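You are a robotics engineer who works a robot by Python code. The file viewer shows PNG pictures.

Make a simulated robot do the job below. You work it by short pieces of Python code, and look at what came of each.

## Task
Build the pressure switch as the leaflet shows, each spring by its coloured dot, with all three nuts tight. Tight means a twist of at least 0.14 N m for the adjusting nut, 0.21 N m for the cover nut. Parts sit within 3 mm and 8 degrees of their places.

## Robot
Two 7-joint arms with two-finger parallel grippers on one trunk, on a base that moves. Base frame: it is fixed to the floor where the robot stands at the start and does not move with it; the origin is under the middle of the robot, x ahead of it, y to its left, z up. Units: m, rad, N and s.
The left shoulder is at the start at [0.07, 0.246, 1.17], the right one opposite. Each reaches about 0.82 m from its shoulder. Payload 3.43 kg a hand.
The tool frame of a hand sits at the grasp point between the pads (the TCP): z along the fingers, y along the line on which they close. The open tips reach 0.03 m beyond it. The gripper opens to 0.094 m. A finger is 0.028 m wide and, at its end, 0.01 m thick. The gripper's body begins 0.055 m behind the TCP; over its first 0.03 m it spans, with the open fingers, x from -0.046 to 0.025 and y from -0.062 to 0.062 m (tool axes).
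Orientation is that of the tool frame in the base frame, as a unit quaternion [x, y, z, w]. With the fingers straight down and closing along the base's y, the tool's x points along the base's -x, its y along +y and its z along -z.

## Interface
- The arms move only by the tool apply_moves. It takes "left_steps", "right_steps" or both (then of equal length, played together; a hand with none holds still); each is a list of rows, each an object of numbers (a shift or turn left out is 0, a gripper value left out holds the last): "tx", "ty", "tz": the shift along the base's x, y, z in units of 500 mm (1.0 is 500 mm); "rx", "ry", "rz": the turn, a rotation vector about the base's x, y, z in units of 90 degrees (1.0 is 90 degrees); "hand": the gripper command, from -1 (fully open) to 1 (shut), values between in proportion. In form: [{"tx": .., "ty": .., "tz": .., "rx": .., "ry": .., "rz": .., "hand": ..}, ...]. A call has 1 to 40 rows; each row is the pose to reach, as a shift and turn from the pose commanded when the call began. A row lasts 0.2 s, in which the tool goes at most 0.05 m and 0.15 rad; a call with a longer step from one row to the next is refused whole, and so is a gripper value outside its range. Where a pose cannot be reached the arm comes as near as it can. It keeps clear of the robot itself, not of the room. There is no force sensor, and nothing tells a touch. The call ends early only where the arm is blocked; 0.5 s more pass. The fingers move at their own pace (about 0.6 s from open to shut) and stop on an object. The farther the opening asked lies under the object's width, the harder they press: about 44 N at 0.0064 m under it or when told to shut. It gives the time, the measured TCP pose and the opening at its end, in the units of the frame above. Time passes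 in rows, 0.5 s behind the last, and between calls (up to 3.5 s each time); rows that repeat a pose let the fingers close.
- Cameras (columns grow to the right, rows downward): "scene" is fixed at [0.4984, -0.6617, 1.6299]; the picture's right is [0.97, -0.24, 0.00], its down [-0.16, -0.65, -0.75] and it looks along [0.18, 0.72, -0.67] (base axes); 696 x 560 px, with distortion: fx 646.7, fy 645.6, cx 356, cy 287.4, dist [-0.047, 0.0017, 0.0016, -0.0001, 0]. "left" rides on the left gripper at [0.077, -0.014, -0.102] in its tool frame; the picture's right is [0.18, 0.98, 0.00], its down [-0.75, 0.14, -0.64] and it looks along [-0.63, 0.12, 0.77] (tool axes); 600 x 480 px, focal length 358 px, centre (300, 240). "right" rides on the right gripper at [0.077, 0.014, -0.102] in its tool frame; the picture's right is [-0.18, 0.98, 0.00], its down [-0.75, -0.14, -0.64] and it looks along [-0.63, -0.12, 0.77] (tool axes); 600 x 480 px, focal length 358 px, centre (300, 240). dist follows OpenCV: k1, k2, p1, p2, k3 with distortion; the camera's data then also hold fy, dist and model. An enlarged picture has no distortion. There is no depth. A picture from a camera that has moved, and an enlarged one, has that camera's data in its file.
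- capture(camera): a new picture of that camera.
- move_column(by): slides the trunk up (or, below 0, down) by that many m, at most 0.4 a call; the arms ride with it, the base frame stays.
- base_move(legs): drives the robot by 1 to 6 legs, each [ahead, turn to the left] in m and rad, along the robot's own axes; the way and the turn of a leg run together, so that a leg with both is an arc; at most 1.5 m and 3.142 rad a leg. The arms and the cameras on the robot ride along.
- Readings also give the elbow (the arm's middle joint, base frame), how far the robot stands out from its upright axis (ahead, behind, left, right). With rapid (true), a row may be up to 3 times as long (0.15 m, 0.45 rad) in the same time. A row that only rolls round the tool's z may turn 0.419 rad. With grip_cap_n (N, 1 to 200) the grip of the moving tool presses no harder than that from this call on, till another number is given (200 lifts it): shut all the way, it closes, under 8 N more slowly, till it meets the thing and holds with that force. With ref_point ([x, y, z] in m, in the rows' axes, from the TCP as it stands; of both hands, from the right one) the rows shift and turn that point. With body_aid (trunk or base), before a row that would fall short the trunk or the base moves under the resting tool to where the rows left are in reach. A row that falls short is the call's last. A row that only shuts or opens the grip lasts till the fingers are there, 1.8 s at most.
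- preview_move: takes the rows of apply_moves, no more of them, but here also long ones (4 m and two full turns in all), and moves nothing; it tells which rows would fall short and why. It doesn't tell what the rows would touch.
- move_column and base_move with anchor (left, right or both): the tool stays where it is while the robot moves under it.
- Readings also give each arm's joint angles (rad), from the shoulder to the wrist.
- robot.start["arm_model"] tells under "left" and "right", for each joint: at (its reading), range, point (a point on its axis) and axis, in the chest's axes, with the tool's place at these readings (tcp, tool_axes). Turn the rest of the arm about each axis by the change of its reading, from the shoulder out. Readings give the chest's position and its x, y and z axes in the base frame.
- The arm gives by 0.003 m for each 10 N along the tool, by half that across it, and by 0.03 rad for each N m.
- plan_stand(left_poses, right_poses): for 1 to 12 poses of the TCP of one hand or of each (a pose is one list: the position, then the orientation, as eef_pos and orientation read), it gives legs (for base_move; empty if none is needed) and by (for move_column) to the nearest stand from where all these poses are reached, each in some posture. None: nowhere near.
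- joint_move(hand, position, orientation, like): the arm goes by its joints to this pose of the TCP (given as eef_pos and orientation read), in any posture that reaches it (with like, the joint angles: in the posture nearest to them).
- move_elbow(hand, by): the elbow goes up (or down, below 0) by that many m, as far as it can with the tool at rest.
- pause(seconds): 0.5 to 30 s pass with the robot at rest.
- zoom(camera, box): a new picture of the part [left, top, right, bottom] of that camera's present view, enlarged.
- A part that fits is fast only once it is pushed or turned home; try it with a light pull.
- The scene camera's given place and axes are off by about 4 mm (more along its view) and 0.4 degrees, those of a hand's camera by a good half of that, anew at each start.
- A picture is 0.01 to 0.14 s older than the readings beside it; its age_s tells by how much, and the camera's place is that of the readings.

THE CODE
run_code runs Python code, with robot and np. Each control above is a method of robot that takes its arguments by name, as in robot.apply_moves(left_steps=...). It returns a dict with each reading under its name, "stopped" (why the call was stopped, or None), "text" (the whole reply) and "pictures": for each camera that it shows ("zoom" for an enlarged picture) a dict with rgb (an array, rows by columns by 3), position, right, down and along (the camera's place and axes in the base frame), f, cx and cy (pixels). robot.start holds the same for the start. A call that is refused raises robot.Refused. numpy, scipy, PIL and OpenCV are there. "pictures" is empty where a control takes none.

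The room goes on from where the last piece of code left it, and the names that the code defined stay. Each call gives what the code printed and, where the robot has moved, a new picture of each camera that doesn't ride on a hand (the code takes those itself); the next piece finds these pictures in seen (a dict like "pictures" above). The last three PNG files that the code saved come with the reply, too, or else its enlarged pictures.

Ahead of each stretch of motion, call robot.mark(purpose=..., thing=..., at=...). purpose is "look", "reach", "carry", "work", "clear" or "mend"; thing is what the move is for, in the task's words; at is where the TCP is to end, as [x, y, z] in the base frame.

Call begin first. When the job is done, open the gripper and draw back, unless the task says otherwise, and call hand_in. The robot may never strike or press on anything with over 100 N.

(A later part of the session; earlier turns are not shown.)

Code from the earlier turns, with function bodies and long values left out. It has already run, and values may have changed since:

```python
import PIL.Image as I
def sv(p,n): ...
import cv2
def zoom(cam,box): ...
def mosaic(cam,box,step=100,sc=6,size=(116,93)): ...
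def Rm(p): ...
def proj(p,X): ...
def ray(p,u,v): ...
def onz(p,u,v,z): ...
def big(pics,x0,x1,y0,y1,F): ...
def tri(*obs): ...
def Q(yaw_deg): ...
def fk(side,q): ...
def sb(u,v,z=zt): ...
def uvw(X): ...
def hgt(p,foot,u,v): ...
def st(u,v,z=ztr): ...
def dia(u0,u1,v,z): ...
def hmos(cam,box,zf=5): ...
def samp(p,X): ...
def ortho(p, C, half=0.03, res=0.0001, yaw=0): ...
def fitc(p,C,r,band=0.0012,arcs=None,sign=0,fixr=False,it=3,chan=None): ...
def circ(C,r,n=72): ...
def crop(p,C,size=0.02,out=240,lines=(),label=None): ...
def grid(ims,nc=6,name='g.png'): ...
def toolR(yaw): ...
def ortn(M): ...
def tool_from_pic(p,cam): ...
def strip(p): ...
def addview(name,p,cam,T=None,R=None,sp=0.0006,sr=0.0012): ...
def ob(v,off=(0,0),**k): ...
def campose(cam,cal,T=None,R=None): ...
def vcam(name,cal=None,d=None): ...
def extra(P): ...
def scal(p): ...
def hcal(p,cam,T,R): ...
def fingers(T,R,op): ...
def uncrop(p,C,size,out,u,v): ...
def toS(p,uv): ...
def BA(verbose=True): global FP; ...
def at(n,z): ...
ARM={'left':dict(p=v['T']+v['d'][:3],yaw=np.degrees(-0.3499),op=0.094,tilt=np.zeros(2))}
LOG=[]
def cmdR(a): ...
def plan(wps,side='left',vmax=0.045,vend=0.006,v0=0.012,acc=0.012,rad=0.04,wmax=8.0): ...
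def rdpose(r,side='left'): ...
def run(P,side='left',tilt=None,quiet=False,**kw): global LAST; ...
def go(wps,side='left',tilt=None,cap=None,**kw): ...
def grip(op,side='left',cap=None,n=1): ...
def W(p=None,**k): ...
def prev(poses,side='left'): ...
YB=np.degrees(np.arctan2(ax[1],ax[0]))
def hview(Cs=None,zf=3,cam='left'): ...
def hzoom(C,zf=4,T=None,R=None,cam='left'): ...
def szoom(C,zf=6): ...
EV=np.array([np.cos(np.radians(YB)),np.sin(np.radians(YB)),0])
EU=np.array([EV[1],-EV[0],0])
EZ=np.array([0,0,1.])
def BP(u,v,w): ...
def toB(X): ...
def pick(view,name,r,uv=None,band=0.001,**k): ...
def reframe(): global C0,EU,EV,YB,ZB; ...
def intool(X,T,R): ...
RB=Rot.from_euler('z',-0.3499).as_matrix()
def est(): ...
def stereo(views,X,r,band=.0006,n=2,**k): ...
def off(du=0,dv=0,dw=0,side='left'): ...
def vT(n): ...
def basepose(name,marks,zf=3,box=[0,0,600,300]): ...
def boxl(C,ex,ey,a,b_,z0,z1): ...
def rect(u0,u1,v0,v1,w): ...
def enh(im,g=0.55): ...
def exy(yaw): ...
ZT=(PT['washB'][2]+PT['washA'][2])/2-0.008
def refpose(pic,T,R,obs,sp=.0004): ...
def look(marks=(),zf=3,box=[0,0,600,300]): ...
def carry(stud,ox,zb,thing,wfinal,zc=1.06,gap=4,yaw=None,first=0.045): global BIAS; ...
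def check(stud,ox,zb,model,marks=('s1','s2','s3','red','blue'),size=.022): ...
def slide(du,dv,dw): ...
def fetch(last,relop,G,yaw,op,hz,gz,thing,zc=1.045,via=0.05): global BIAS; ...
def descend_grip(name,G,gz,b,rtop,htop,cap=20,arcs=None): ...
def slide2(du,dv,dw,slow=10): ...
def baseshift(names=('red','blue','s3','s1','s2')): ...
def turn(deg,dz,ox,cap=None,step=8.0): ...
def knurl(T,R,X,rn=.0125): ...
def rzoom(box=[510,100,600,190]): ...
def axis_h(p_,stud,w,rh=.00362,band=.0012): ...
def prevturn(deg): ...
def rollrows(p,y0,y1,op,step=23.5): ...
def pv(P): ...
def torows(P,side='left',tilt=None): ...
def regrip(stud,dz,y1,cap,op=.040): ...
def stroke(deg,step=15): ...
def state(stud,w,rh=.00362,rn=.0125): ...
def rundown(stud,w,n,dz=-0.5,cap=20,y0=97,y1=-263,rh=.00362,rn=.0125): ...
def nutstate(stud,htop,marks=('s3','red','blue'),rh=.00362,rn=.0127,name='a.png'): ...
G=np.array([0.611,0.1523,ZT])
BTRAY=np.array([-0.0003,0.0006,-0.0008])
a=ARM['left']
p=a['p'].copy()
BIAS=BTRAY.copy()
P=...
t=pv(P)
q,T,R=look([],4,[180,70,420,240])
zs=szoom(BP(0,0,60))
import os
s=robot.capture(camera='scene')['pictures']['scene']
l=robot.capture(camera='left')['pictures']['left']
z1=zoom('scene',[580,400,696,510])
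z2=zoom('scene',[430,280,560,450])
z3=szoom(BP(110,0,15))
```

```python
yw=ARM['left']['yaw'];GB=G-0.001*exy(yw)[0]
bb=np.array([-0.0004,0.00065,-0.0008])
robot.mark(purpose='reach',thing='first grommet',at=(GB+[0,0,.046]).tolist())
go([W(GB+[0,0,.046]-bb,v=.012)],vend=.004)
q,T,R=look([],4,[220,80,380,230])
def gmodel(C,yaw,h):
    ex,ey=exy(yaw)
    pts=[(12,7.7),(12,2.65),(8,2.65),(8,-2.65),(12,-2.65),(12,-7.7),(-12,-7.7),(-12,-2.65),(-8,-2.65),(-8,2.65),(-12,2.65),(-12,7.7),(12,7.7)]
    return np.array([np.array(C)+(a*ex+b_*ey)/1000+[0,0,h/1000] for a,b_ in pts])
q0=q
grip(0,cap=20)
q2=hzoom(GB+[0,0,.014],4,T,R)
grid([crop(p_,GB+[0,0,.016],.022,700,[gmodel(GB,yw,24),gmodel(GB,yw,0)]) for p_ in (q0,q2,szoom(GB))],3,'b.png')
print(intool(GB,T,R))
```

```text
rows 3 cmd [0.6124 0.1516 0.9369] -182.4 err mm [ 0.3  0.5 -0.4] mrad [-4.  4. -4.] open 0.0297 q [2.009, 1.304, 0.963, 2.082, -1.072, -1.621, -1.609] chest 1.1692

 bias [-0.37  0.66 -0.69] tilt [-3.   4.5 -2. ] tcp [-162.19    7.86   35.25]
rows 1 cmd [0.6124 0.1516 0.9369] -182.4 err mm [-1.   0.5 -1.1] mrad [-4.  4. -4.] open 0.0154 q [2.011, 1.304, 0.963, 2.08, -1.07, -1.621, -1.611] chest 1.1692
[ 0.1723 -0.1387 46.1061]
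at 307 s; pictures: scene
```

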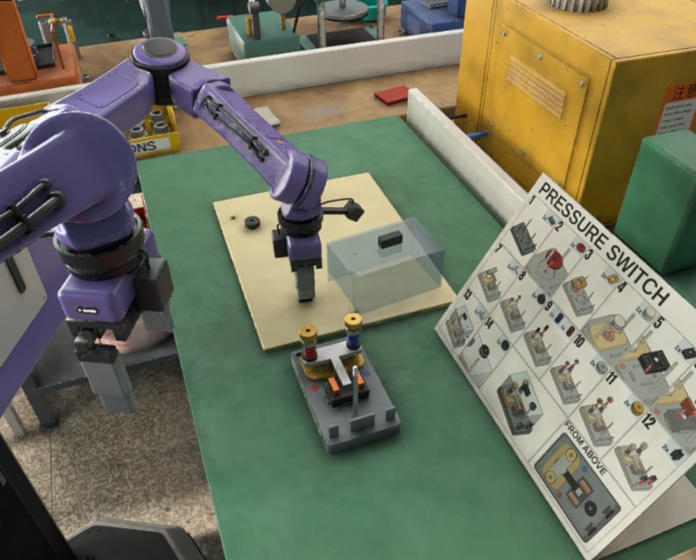

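```python
print(os.getcwd())
grid([crop(p_,GB+[0,0,.016],.022,600,[gmodel(GB,yw,24),gmodel(GB,yw,0)]) for p_ in (q0,q2,szoom(GB))],3,'c.png')
```

```text
/workdir/runs/start0
at 307 s; pictures: c.png
```

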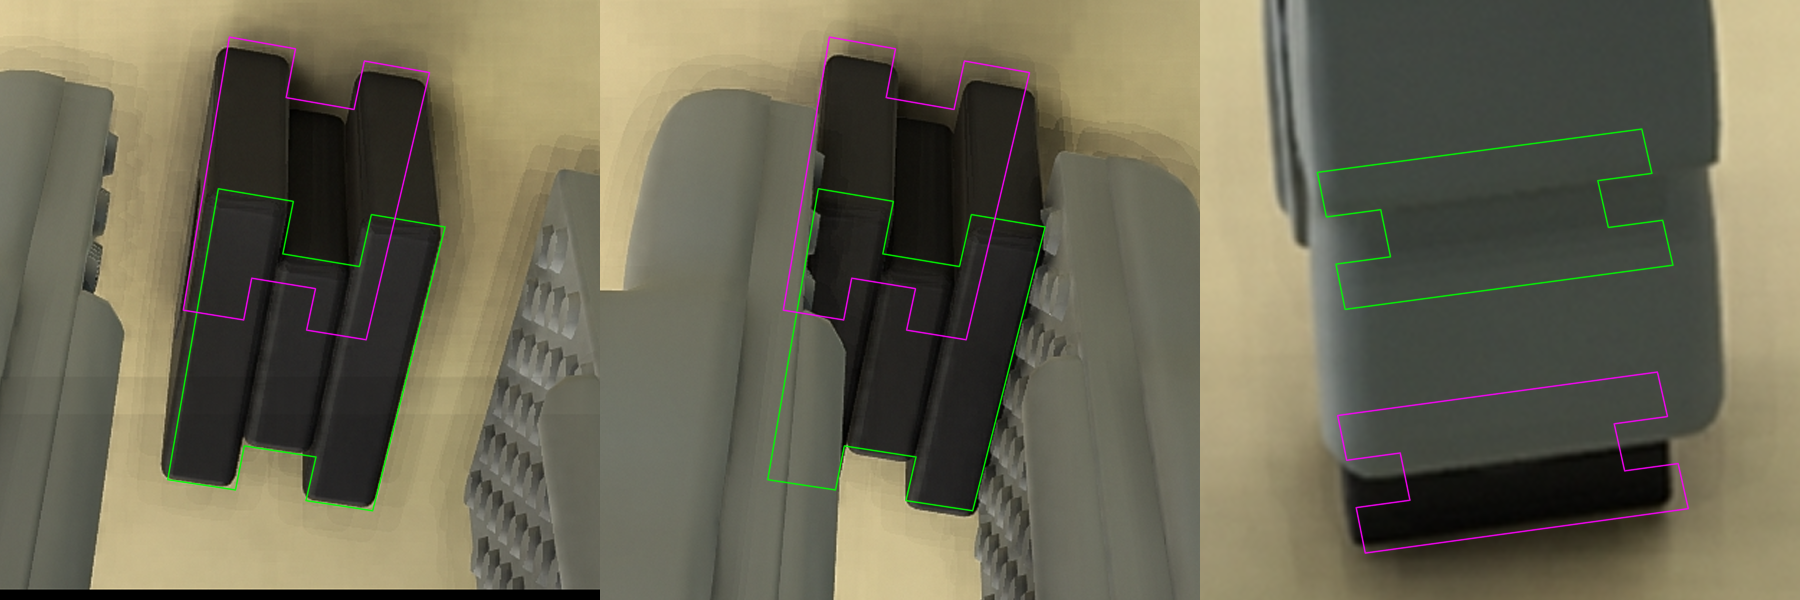

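```python
YG=YB-180
BIAS=np.array([-0.0003,0.0005,-0.0007])
ox=-0.5;zb=46.1
p=ARM['left']['p'].copy()
tg=BP(127,-26,28+zb)-toolR(YG)@[ox/1000,0,0]-BIAS
robot.mark(purpose='carry',thing='first grommet',at=BP(127,-26,zb).tolist())
wps=[W([p[0],p[1],1.065],r=0.05),W([tg[0],tg[1],1.065],yaw=YG,r=0.02),W(tg,v=0.018)]
P=plan(wps,vend=.004);print(len(P),pv(P)[:300])
# clearance of grommet bottom over the nuts / stud
for r_ in P: print(toB(r_[:3]-[0,0,.046]).round(0),end=' ')
```

```text
16 every row is in reach
[-161.    8.    7.] [-161.    8.   37.] [-161.    8.   77.] [-139.    6.  113.] [-96.   1. 118.] [-52.  -4. 118.] [ -8. -10. 118.] [ 36. -15. 118.] [ 77. -19. 118.] [109. -23. 118.] [126. -25. 109.] [128. -25.  91.] [128. -25.  74.] [128. -25.  56.] [128. -25.  38.] [128. -25.  29.]
at 307 s; pictures: scene
```

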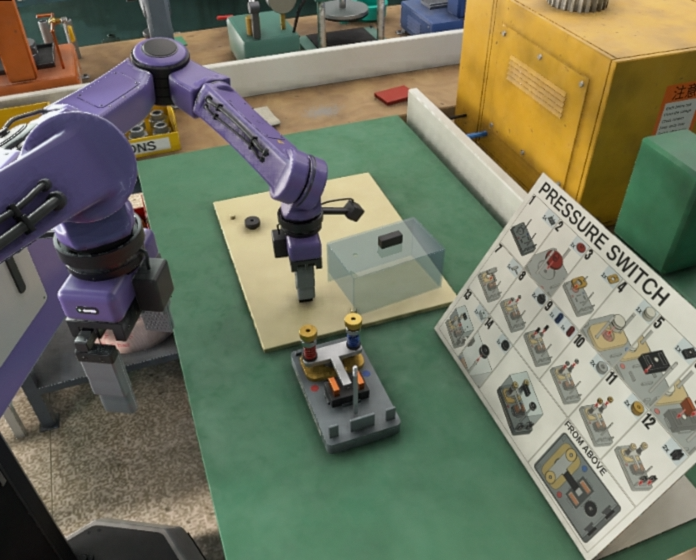

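```python
run(P)
q,T,R=look(('s3','red','blue'))
X=T+R@np.array([ox,0,zb])/1000;print('bottom',toB(X).round(2))
zs=szoom(X)
walls=[rect(125,129,-17.3,17.3,24),rect(125,129,-48,-34.6,24),rect(125,129,34.6,48,24)]
m=[gmodel(X,YG,0),gmodel(X,YG,24)]+walls
qz=hzoom(X,5,T,R)
grid([crop(p_,X,.022,800,m) for p_ in (qz,zs)],2,'a.png')
grid([enh(crop(p_,X,.022,800)) for p_ in (qz,zs)],2,'c.png')
```

```text
rows 16 cmd [ 0.6126 -0.1393  0.9758] -173.4 err mm [-0.7  1.2 -1.6] mrad [-4. -0. -8.] open 0.0154 q [1.885, 0.33, 1.15, 1.492, -0.789, -1.536, -1.176] chest 1.1699
  s3 ok [-0.07  0.45] 1.99 0.022;  red ok [-0.07  0.44] 6.0 0.039;  blue out;
 bias [-0.34  0.24 -1.14] tilt [-3.2 -1.7 -4.8] tcp [127.26 -25.57  73.66]
bottom [127.41 -26.    27.56]
at 311 s; pictures: scene, a.png, c.png
```

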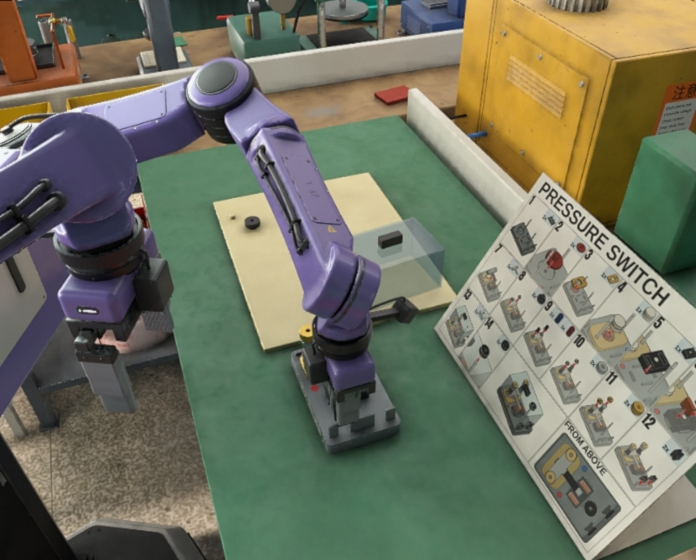

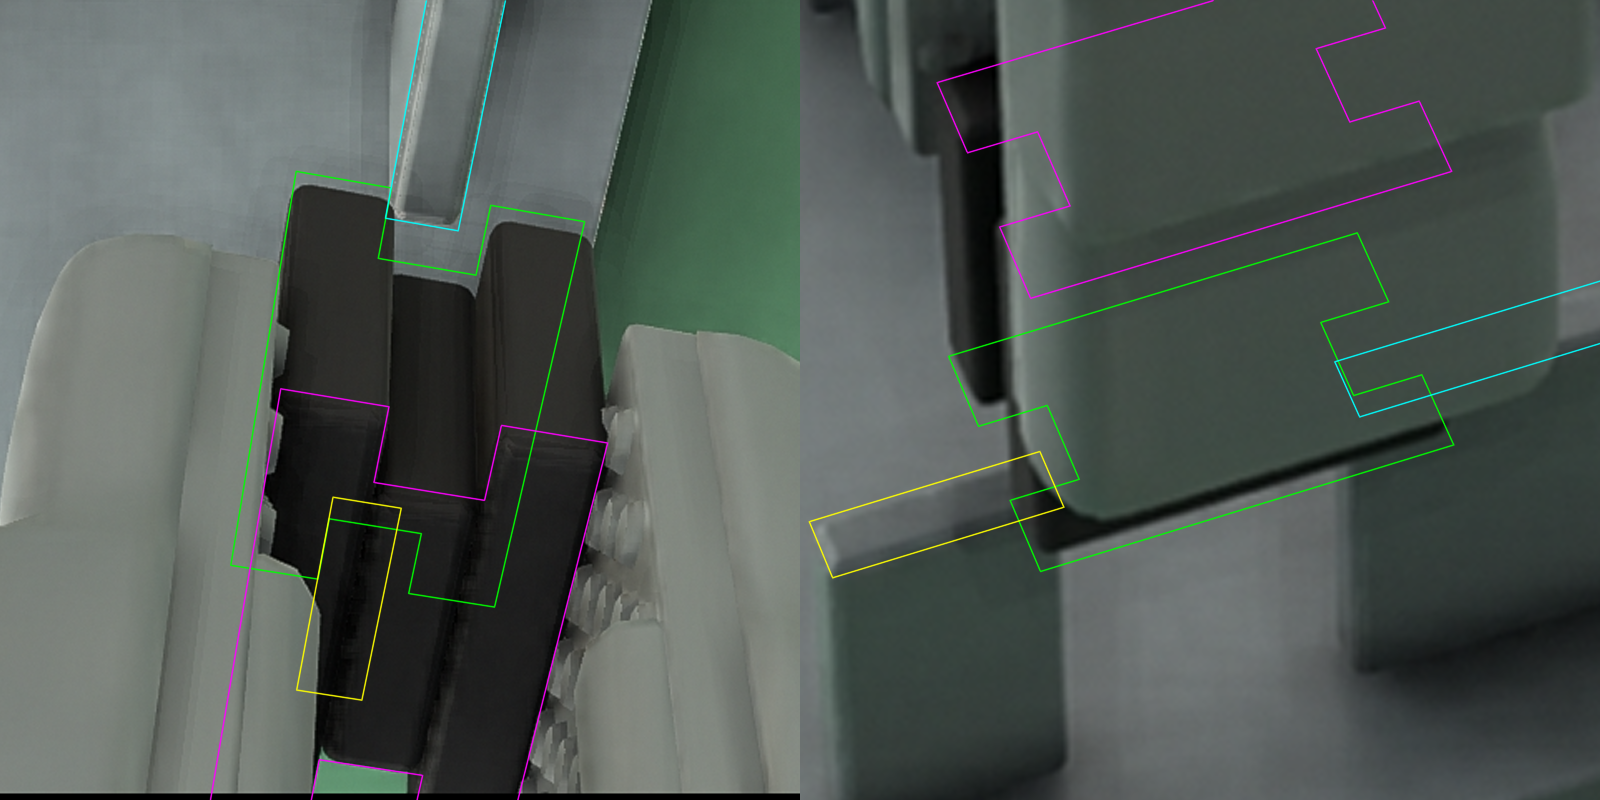

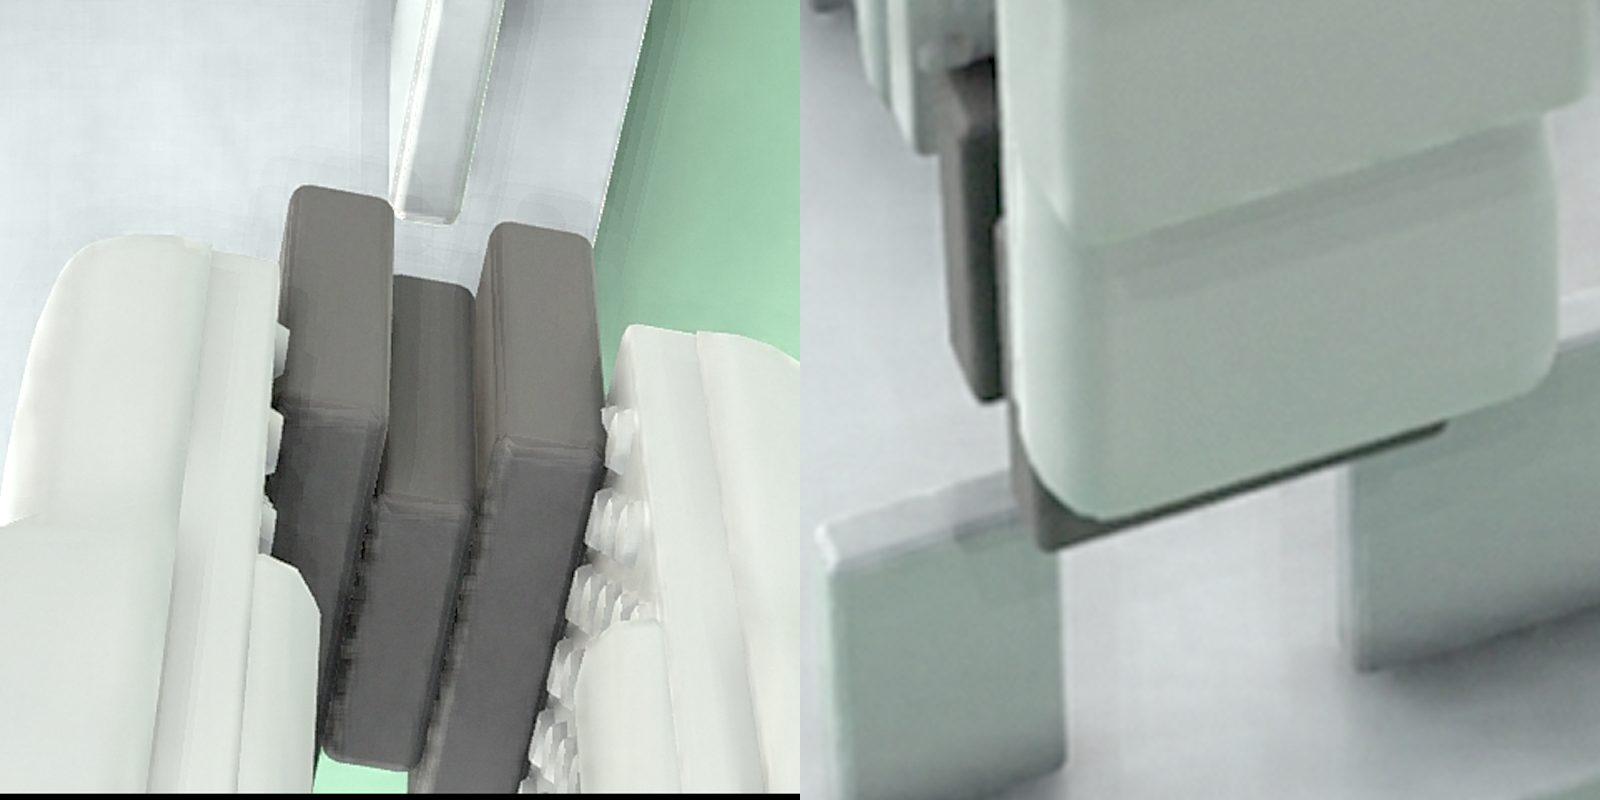

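```python
robot.mark(purpose='work',thing='first grommet',at=BP(127,-26,zb).tolist())
go([W(off(-.35,0.1,-2),v=.003,r=.001),W(off(-.35,0.1,-10),v=.004)],vend=.003,v0=.003)
q,T,R=look(('s3','red','blue'))
X=T+R@np.array([ox,0,zb])/1000;print('bottom',toB(X).round(2))
zs=szoom(X);m=[gmodel(X,YG,0),gmodel(X,YG,24)]+walls
qz=hzoom(X,5,T,R)
grid([enh(crop(p_,X,.022,800,m)) for p_ in (qz,zs)],2,'a.png')
```

```text
rows 3 cmd [ 0.6127 -0.139   0.9658] -173.4 err mm [-1.   0.7  3.1] mrad [-6. -6. -6.] open 0.0154 q [1.876, 0.33, 1.143, 1.496, -0.806, -1.517, -1.182] chest 1.1702
  s3 BAD [-0.27 -0.29] 2.45 0.208;  red ok [ 2.09 -0.58] 5.91 0.036;  blue out;
 bias [-1.6   0.78  1.12] tilt [-5.4 -4.2 -3.4] tcp [126.22 -26.66  65.92]
bottom [126.49 -27.    19.82]
at 312 s; pictures: scene, a.png
```

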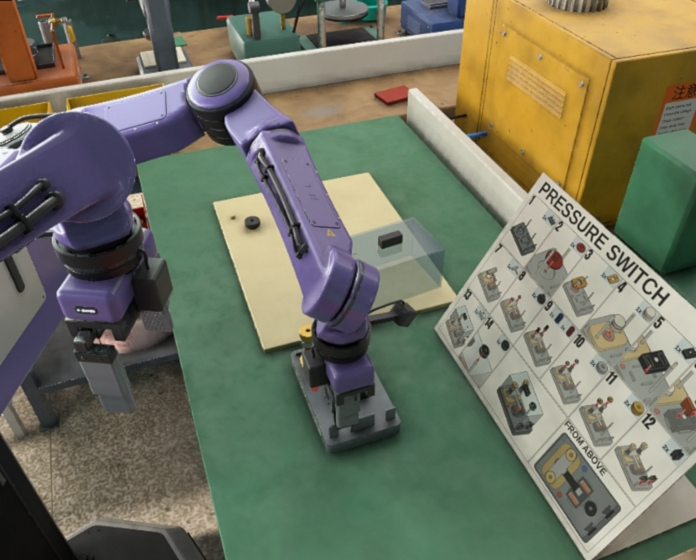

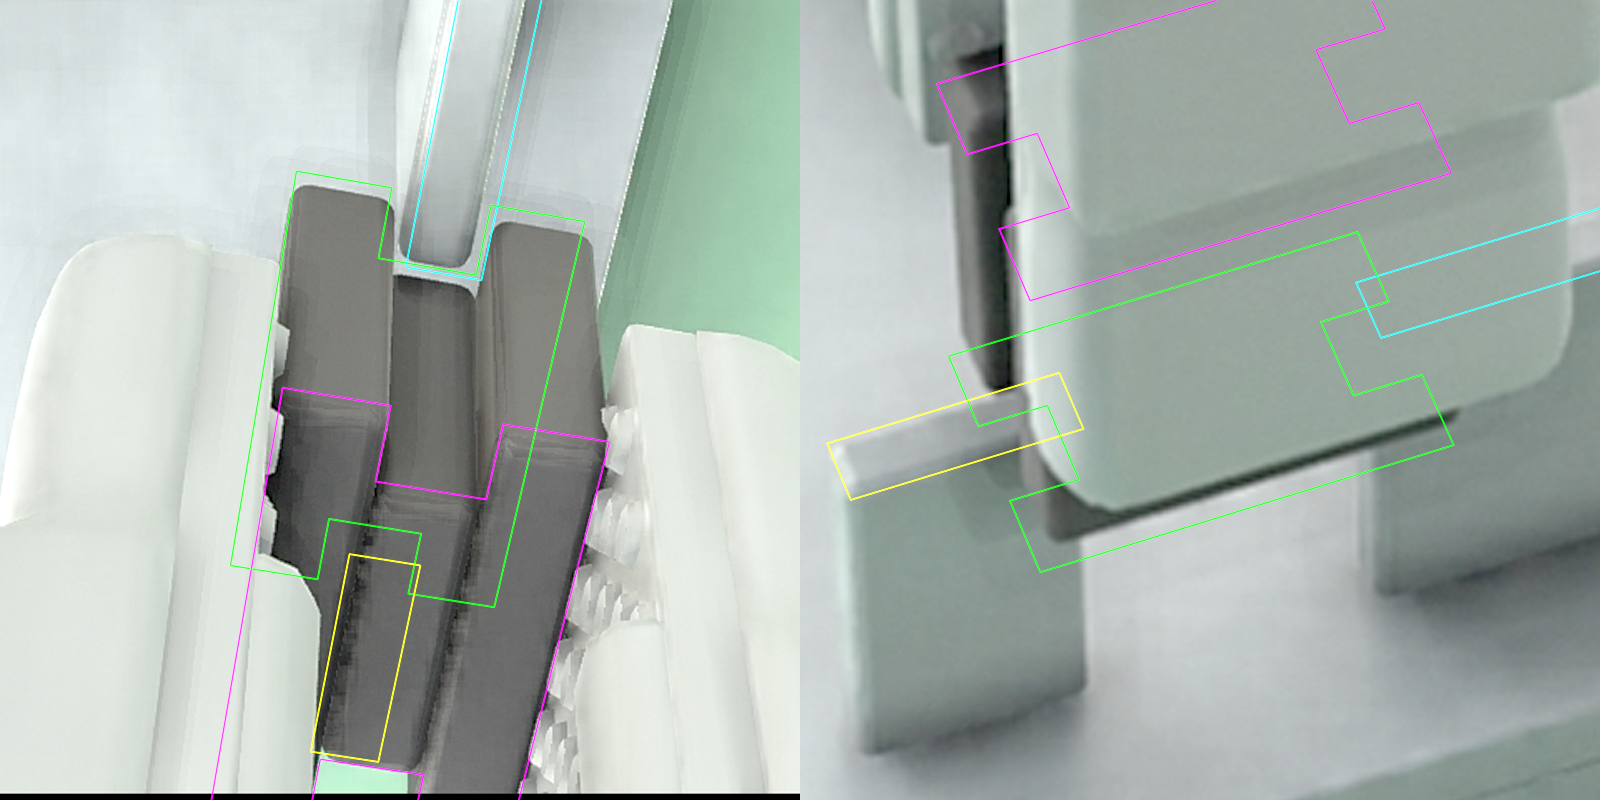

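```python
rf=robot.capture(camera='right')['pictures']['right'];sv(rf,'z1.png')
u_,v_=proj(rf,X)[0];print(u_,v_)
z6=hzoom(BP(127,-18,24),6,T,R);zs=szoom(X)
grid([enh(crop(z6,BP(127,-18,24),.010,800)),enh(crop(zs,BP(127,-34,22),.012,800))],2,'a.png')
```

```text
433.34738916296527 188.46207509157753
at 312 s; pictures: z1.png, a.png
```

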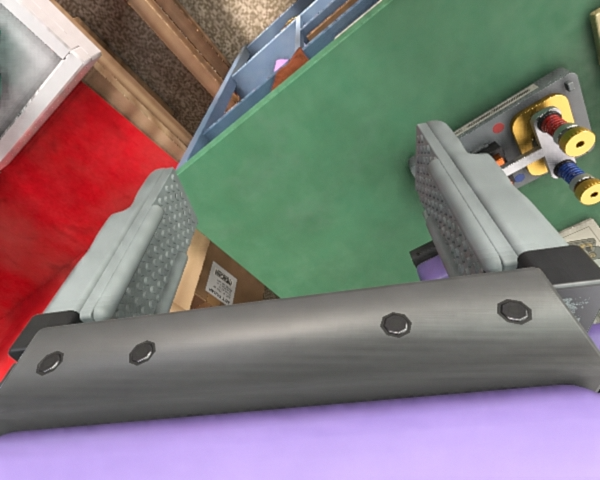

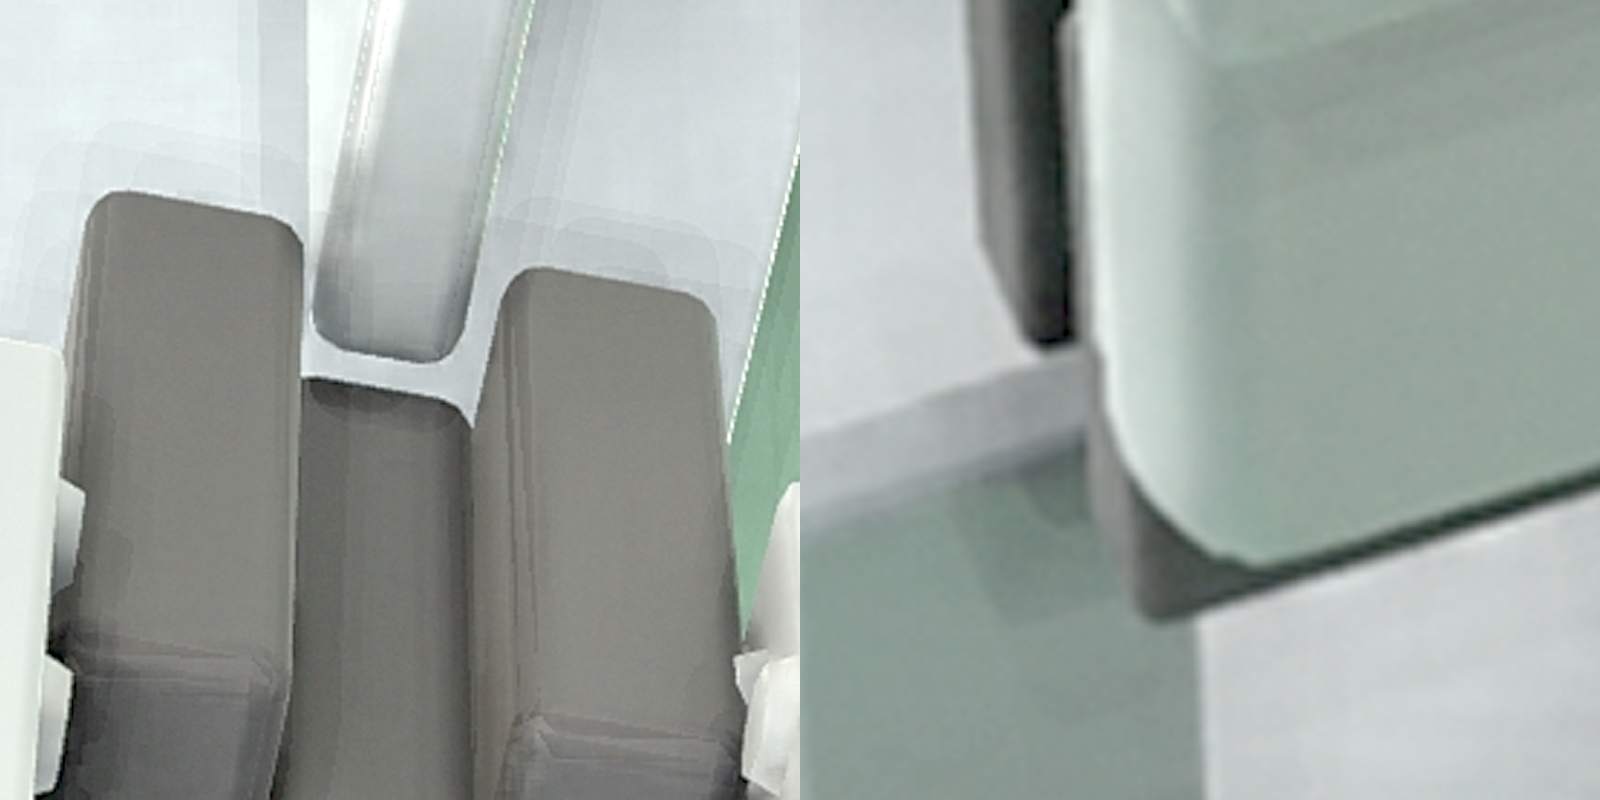

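```python
c0=np.array(I.open('c.png'))
X0=BP(127.41,-26.0,27.56)
s0=c0[:,800:];s1=enh(crop(zs,X,.022,800))
def match(a,b_,box,m=80):
    x0,y0,x1,y1=box;t=a[y0:y1,x0:x1];S_=b_[max(0,y0-m):y1+m,max(0,x0-m):x1+m]
    r=cv2.matchTemplate(S_,t,cv2.TM_CCOEFF_NORMED);j=np.unravel_index(r.argmax(),r.shape)
    return j[1]+max(0,x0-m)-x0,j[0]+max(0,y0-m)-y0,r.max()
d_s=match(s0,s1,(270,100,780,330));print(d_s, match(s0,s1,(330,440,520,545)))
def pix(p,C,Y,size=.022,out=800):
    uv=proj(p,C)[0];d=(np.array(C)-p['position'])@p['along'];h=size*p['f']/d;s=out/2/h
    return (proj(p,Y)[0]-uv)*s
Js=np.array([pix(zs,X,X+e/1000) for e in (EU,EV,EZ)]).T;print(Js)
Wt=BP(127,-17.3,24)
Jh=-np.array([pix(qz,X,Wt+e/1000)-pix(qz,X,Wt) for e in (EU,EV,EZ)]).T;print(Jh,pix(qz,X,Wt)+400)
h0=c0[:,:800];h1=enh(crop(qz,X,.022,800))
grid([cv2.resize(h[150:330,350:530],None,fx=4,fy=4,interpolation=cv2.INTER_CUBIC) for h in (h0,h1)],2,'b.png')
print(toB(RB@fk('left',LOG[-1][5]['left_joint angles'])[0]+[0.1005,0,1.17])-toB(RB@fk('left',LOG[-2][5]['left_joint angles'])[0]+[0.1005,0,1.17]))
```

```text
(np.int64(3), np.int64(-10), np.float32(0.80258864)) (np.int64(-4), np.int64(-6), np.float32(0.99719375))
[[  6.1047  17.1241  -0.2936]
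 [ 13.9475  -5.231  -11.1368]]
[[-18.9105  -3.6473  -0.2204]
 [ -3.2451  17.7749  -8.545 ]] [443.1908 273.1772]
[-0.2299 -0.2589 -6.858 ]
at 312 s; pictures: b.png
```

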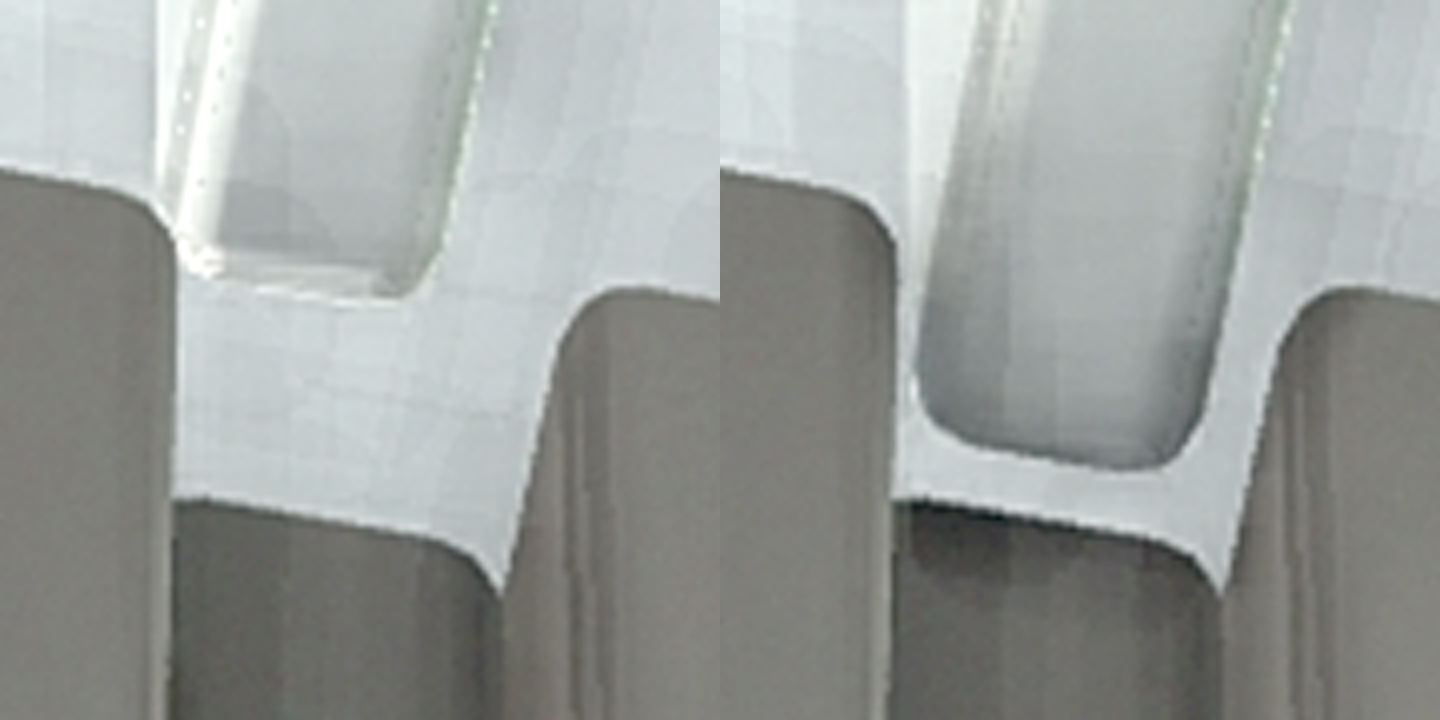

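```python
h1=enh(crop(qz,X,.022,800));zs1=zs;T1=T.copy();X1=BP(127.1,-26.55,21.5)
go([W(off(0,0.6,-3),v=.003)],vend=.003,v0=.003)
T,R=est()
zs=szoom(X1);qz=hzoom(T+R@np.array([ox,0,zb])/1000,5,T,R)
Xc=T+R@np.array([ox,0,zb])/1000
grid([h1,enh(crop(qz,Xc,.022,800)),enh(crop(zs1,X1,.022,800)),enh(crop(zs,X1,.022,800))],2,'a.png')
print(toB(RB@fk('left',LOG[-1][5]['left_joint angles'])[0]+[0.1005,0,1.17])-toB(RB@fk('left',LOG[-2][5]['left_joint angles'])[0]+[0.1005,0,1.17]))
```

```text
rows 2 cmd [ 0.6133 -0.1389  0.9628] -173.4 err mm [0.3 0.8 0.4] mrad [-2. -2. -6.] open 0.0154 q [1.866, 0.326, 1.138, 1.492, -0.815, -1.508, -1.185] chest 1.1716
[ 0.1122  0.0173 -6.009 ]
at 312 s; pictures: scene, a.png
```

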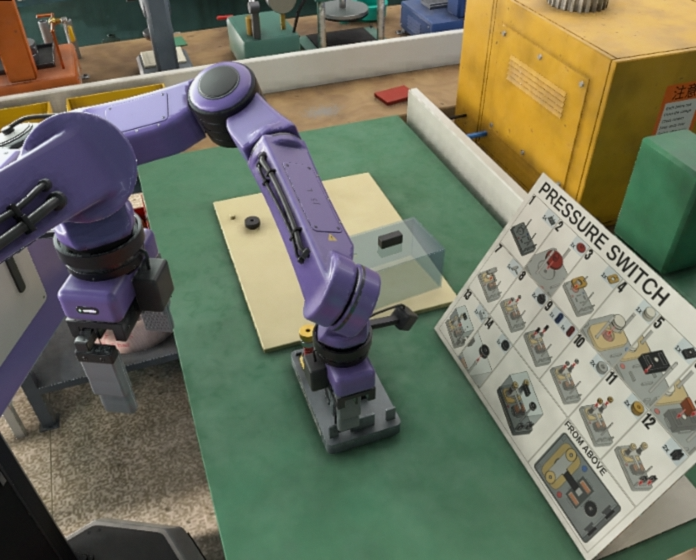

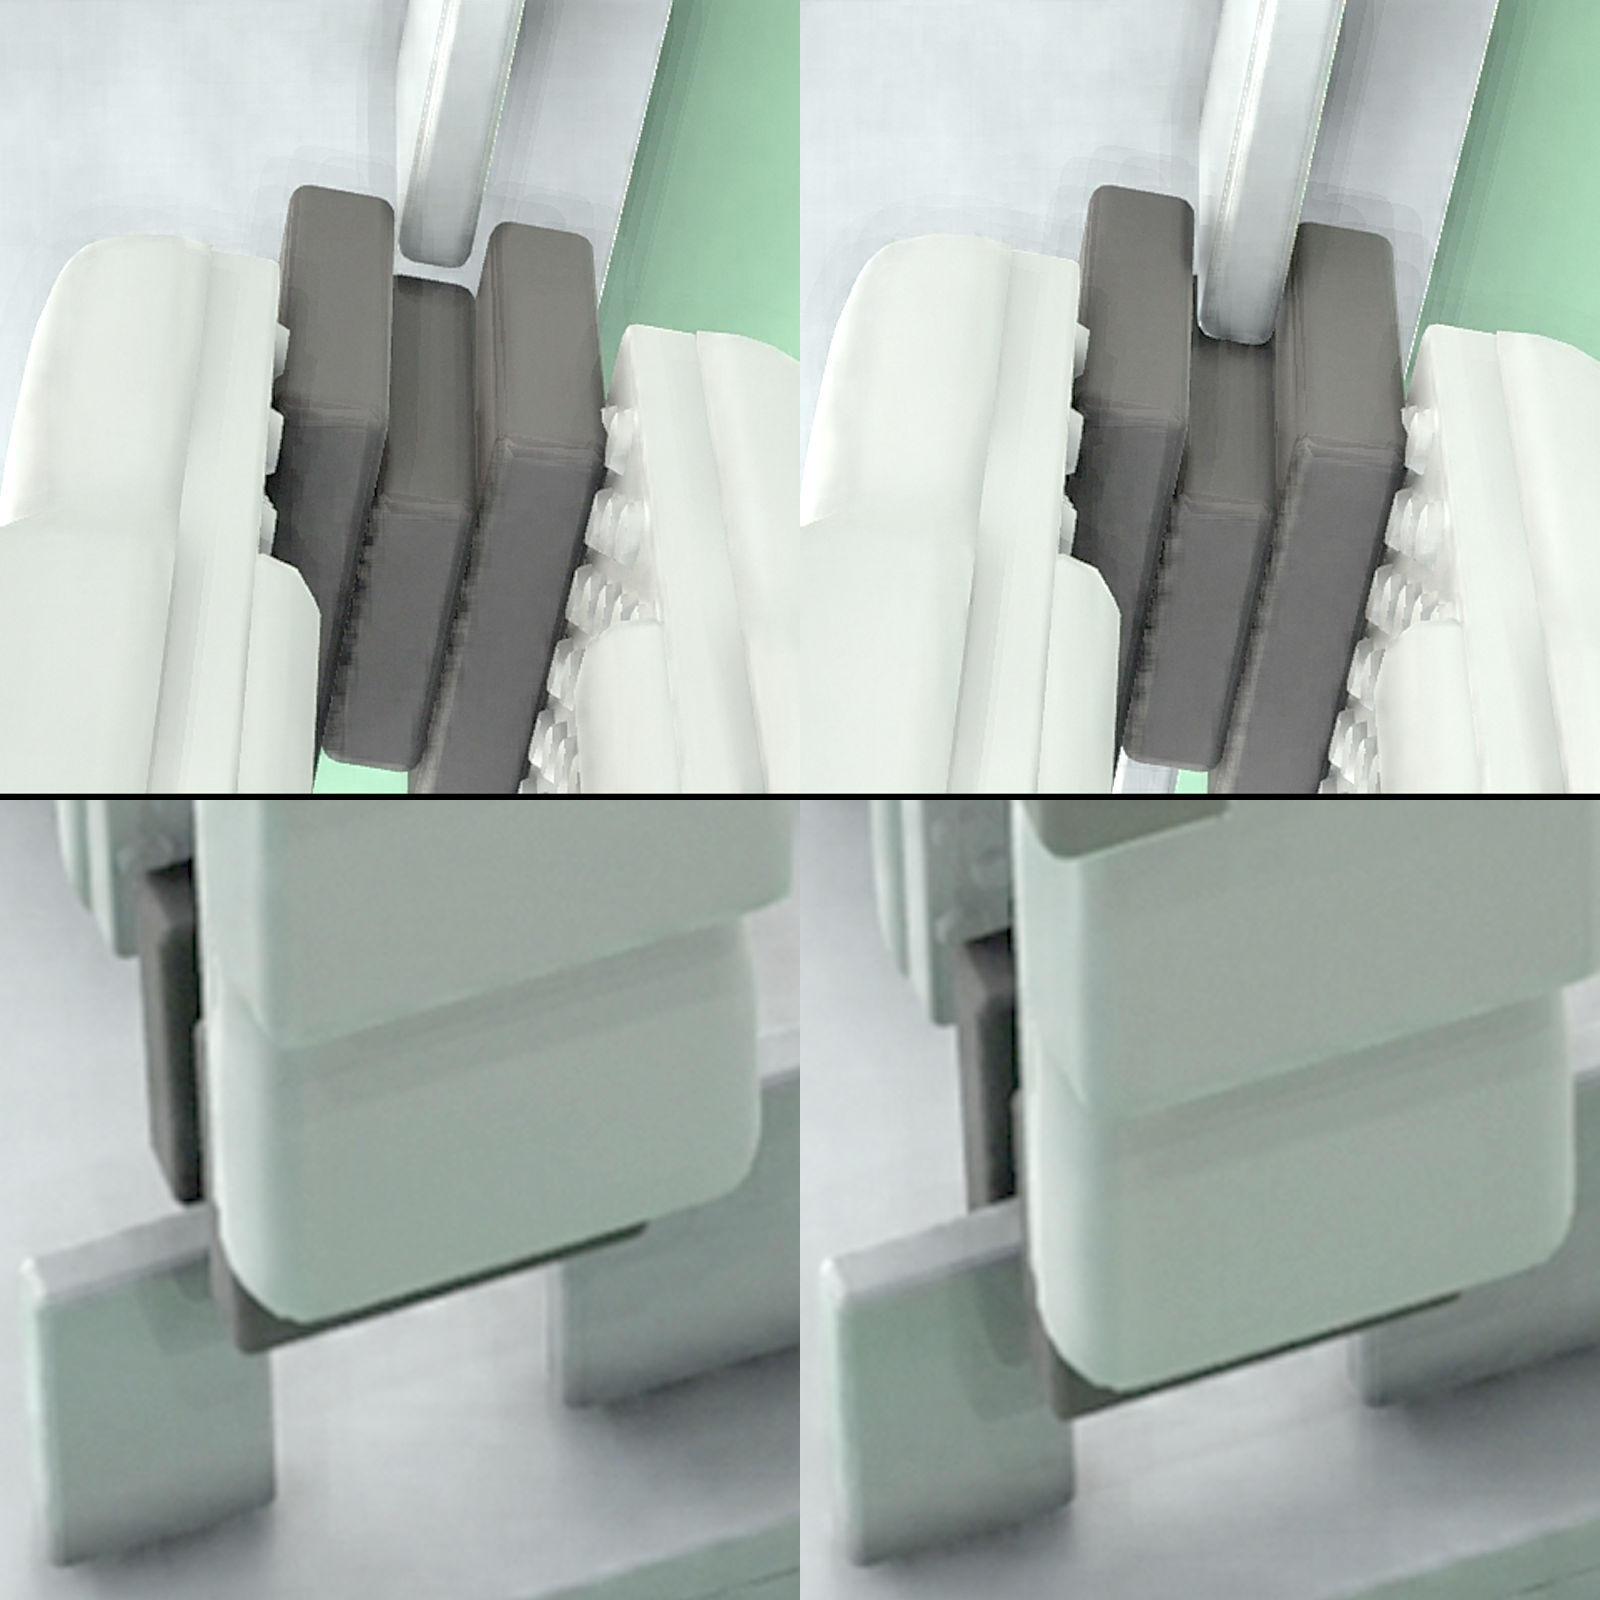

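```python
go([W(off(0,0,-12),v=.008,r=0),W(off(0,0,-18.5),v=.004)],vend=.003,v0=.004)
T,R=est();Xc=T+R@np.array([ox,0,zb])/1000
Tf=RB@fk('left',LAST['left_joint angles'])[0]+[0.1005,0,1.17]-[-0.0002,0.0011,-0.0001];print(toB(Tf),toB(rdpose(LAST)[0]),toB(ARM['left']['p']))
X2=BP(127,-26,0);zs=szoom(X2);qz=hzoom(Xc,5,T,R)
grid([enh(crop(qz,Xc,.022,800)),enh(crop(zs,BP(127,-26,10),.022,800,[gmodel(X2,YG,0),gmodel(X2,YG,24)]))],2,'a.png')
```

```text
rows 4 cmd [ 0.6133 -0.1389  0.9443] -173.4 err mm [-1.   0.5  1.6] mrad [-2. -4. -6.] open 0.0154 q [1.838, 0.323, 1.138, 1.484, -0.845, -1.491, -1.187] chest 1.1677
[127.5532 -24.3298  47.9354] [126.559  -25.4894  44.9179] [127.1813 -24.5598  43.3   ]
at 314 s; pictures: scene, a.png
```

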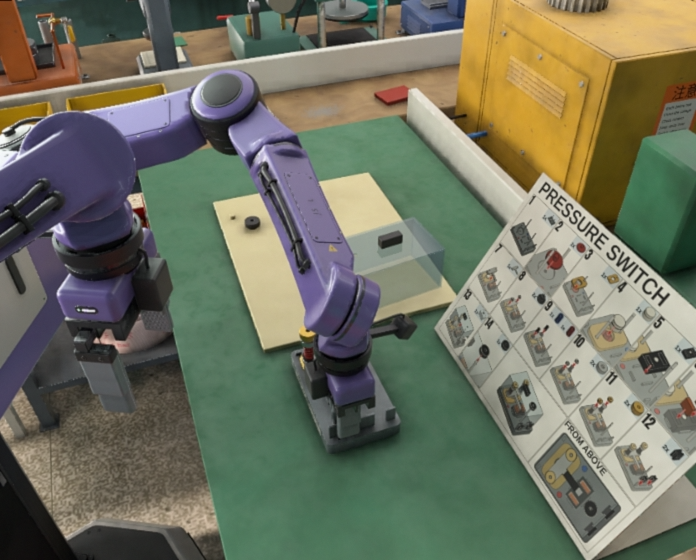

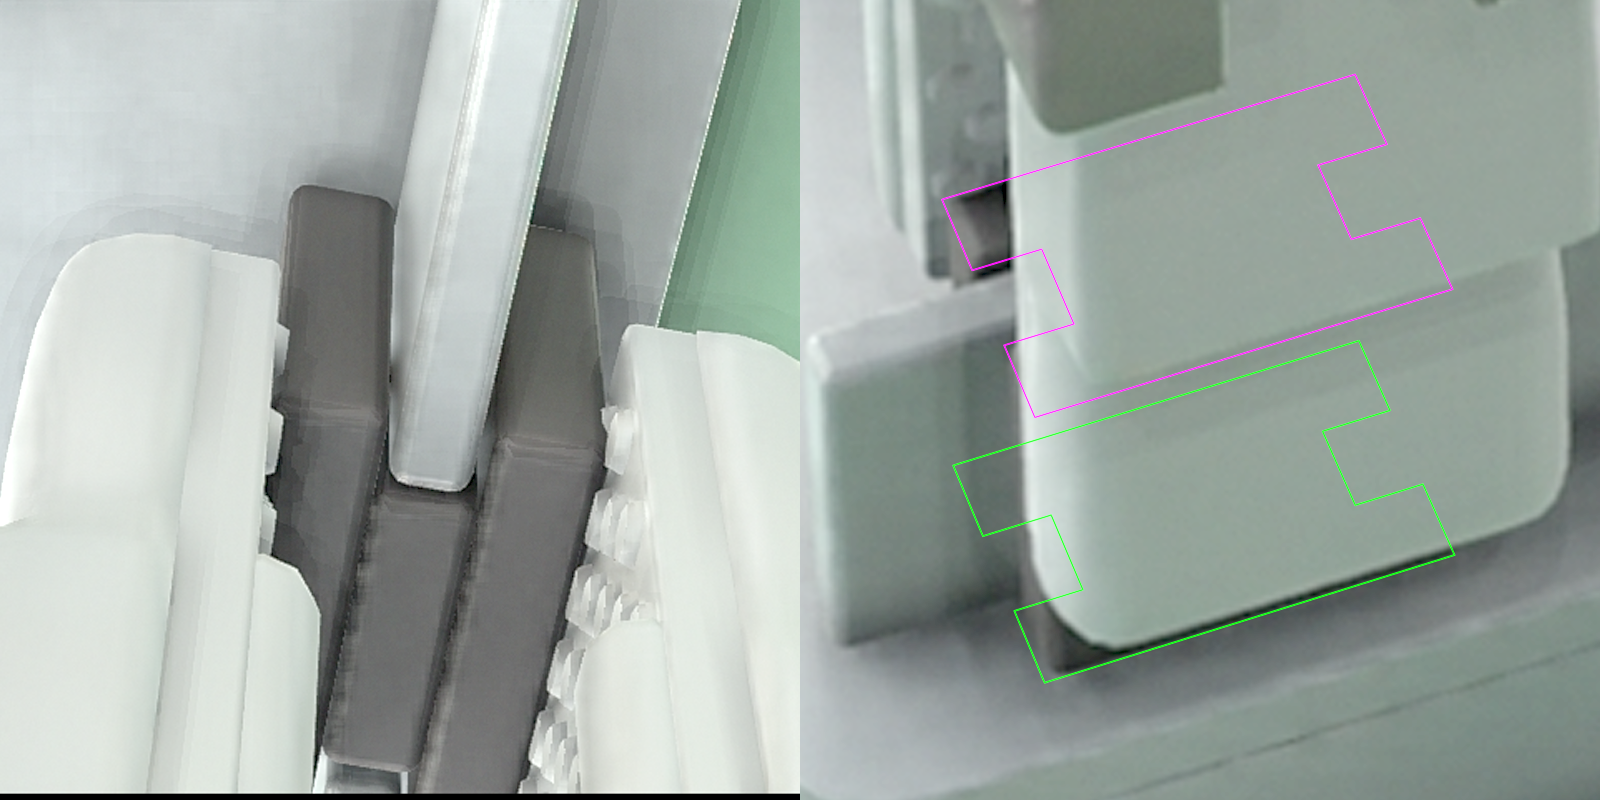

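```python
GA=np.array([0.6793,0.4508,ZT]);yA=-146.9
p=ARM['left']['p'].copy();zc=1.055
robot.mark(purpose='clear',thing='first grommet',at=[p[0],p[1],zc])
p1=p+[0,0,.0025]
run([[*p1,YG,0],[*p1,YG,.028]])
BIAS=BTRAY.copy()
robot.mark(purpose='reach',thing='second grommet',at=(GA+[0,0,.046]).tolist())
d=(GA-p)[:2];d/=np.linalg.norm(d)
wps=[W([p[0],p[1],zc],r=0.02),W([GA[0]-d[0]*.04,GA[1]-d[1]*.04,zc],op=.030,yaw=yA,r=0.04),W(GA+[0,0,.068+.025]-BIAS,r=.012),W(GA+[0,0,.068]-BIAS,v=.03)]
P=plan(wps);print(len(P),pv(P)[:200])
run(P)
q,T,R=look(('blk',))
b=T-ARM['left']['p']
qz=hzoom(GA+[0,0,.012],5,T,R)
o=ortho(qz,GA+[0,0,.024],.025,.0001,yA)
grid([enh(crop(p_,GA+[0,0,.012],.022,700,[gmodel(GA,yA,24),gmodel(GA,yA,0)])) for p_ in (qz,szoom(GA))],2,'a.png')
zs=szoom(BP(127,-26,10));sv(zs,'b.png')
```

```text
rows 2 cmd [ 0.6133 -0.1389  0.9468] -173.4 err mm [-1.1  0.4 -1. ] mrad [-2. -4. -6.] open 0.0281 q [1.84, 0.323, 1.136, 1.485, -0.843, -1.491, -1.187] chest 1.1675
20 every row is in reach
rows 20 cmd [0.6796 0.4502 0.9589] -146.9 err mm [ 0.4  1.2 -0.7] mrad [-2. -1. -2.] open 0.0292 q [2.306, 1.74, 0.895, 1.527, -1.037, -1.974, -1.742] chest 1.1668
  blk out;
 bias [-0.45  0.69 -0.06] tilt [-1.4 -2.  -1.3] tcp [-451.05  109.07   57.88]
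at 319 s; pictures: scene, a.png, b.png
```

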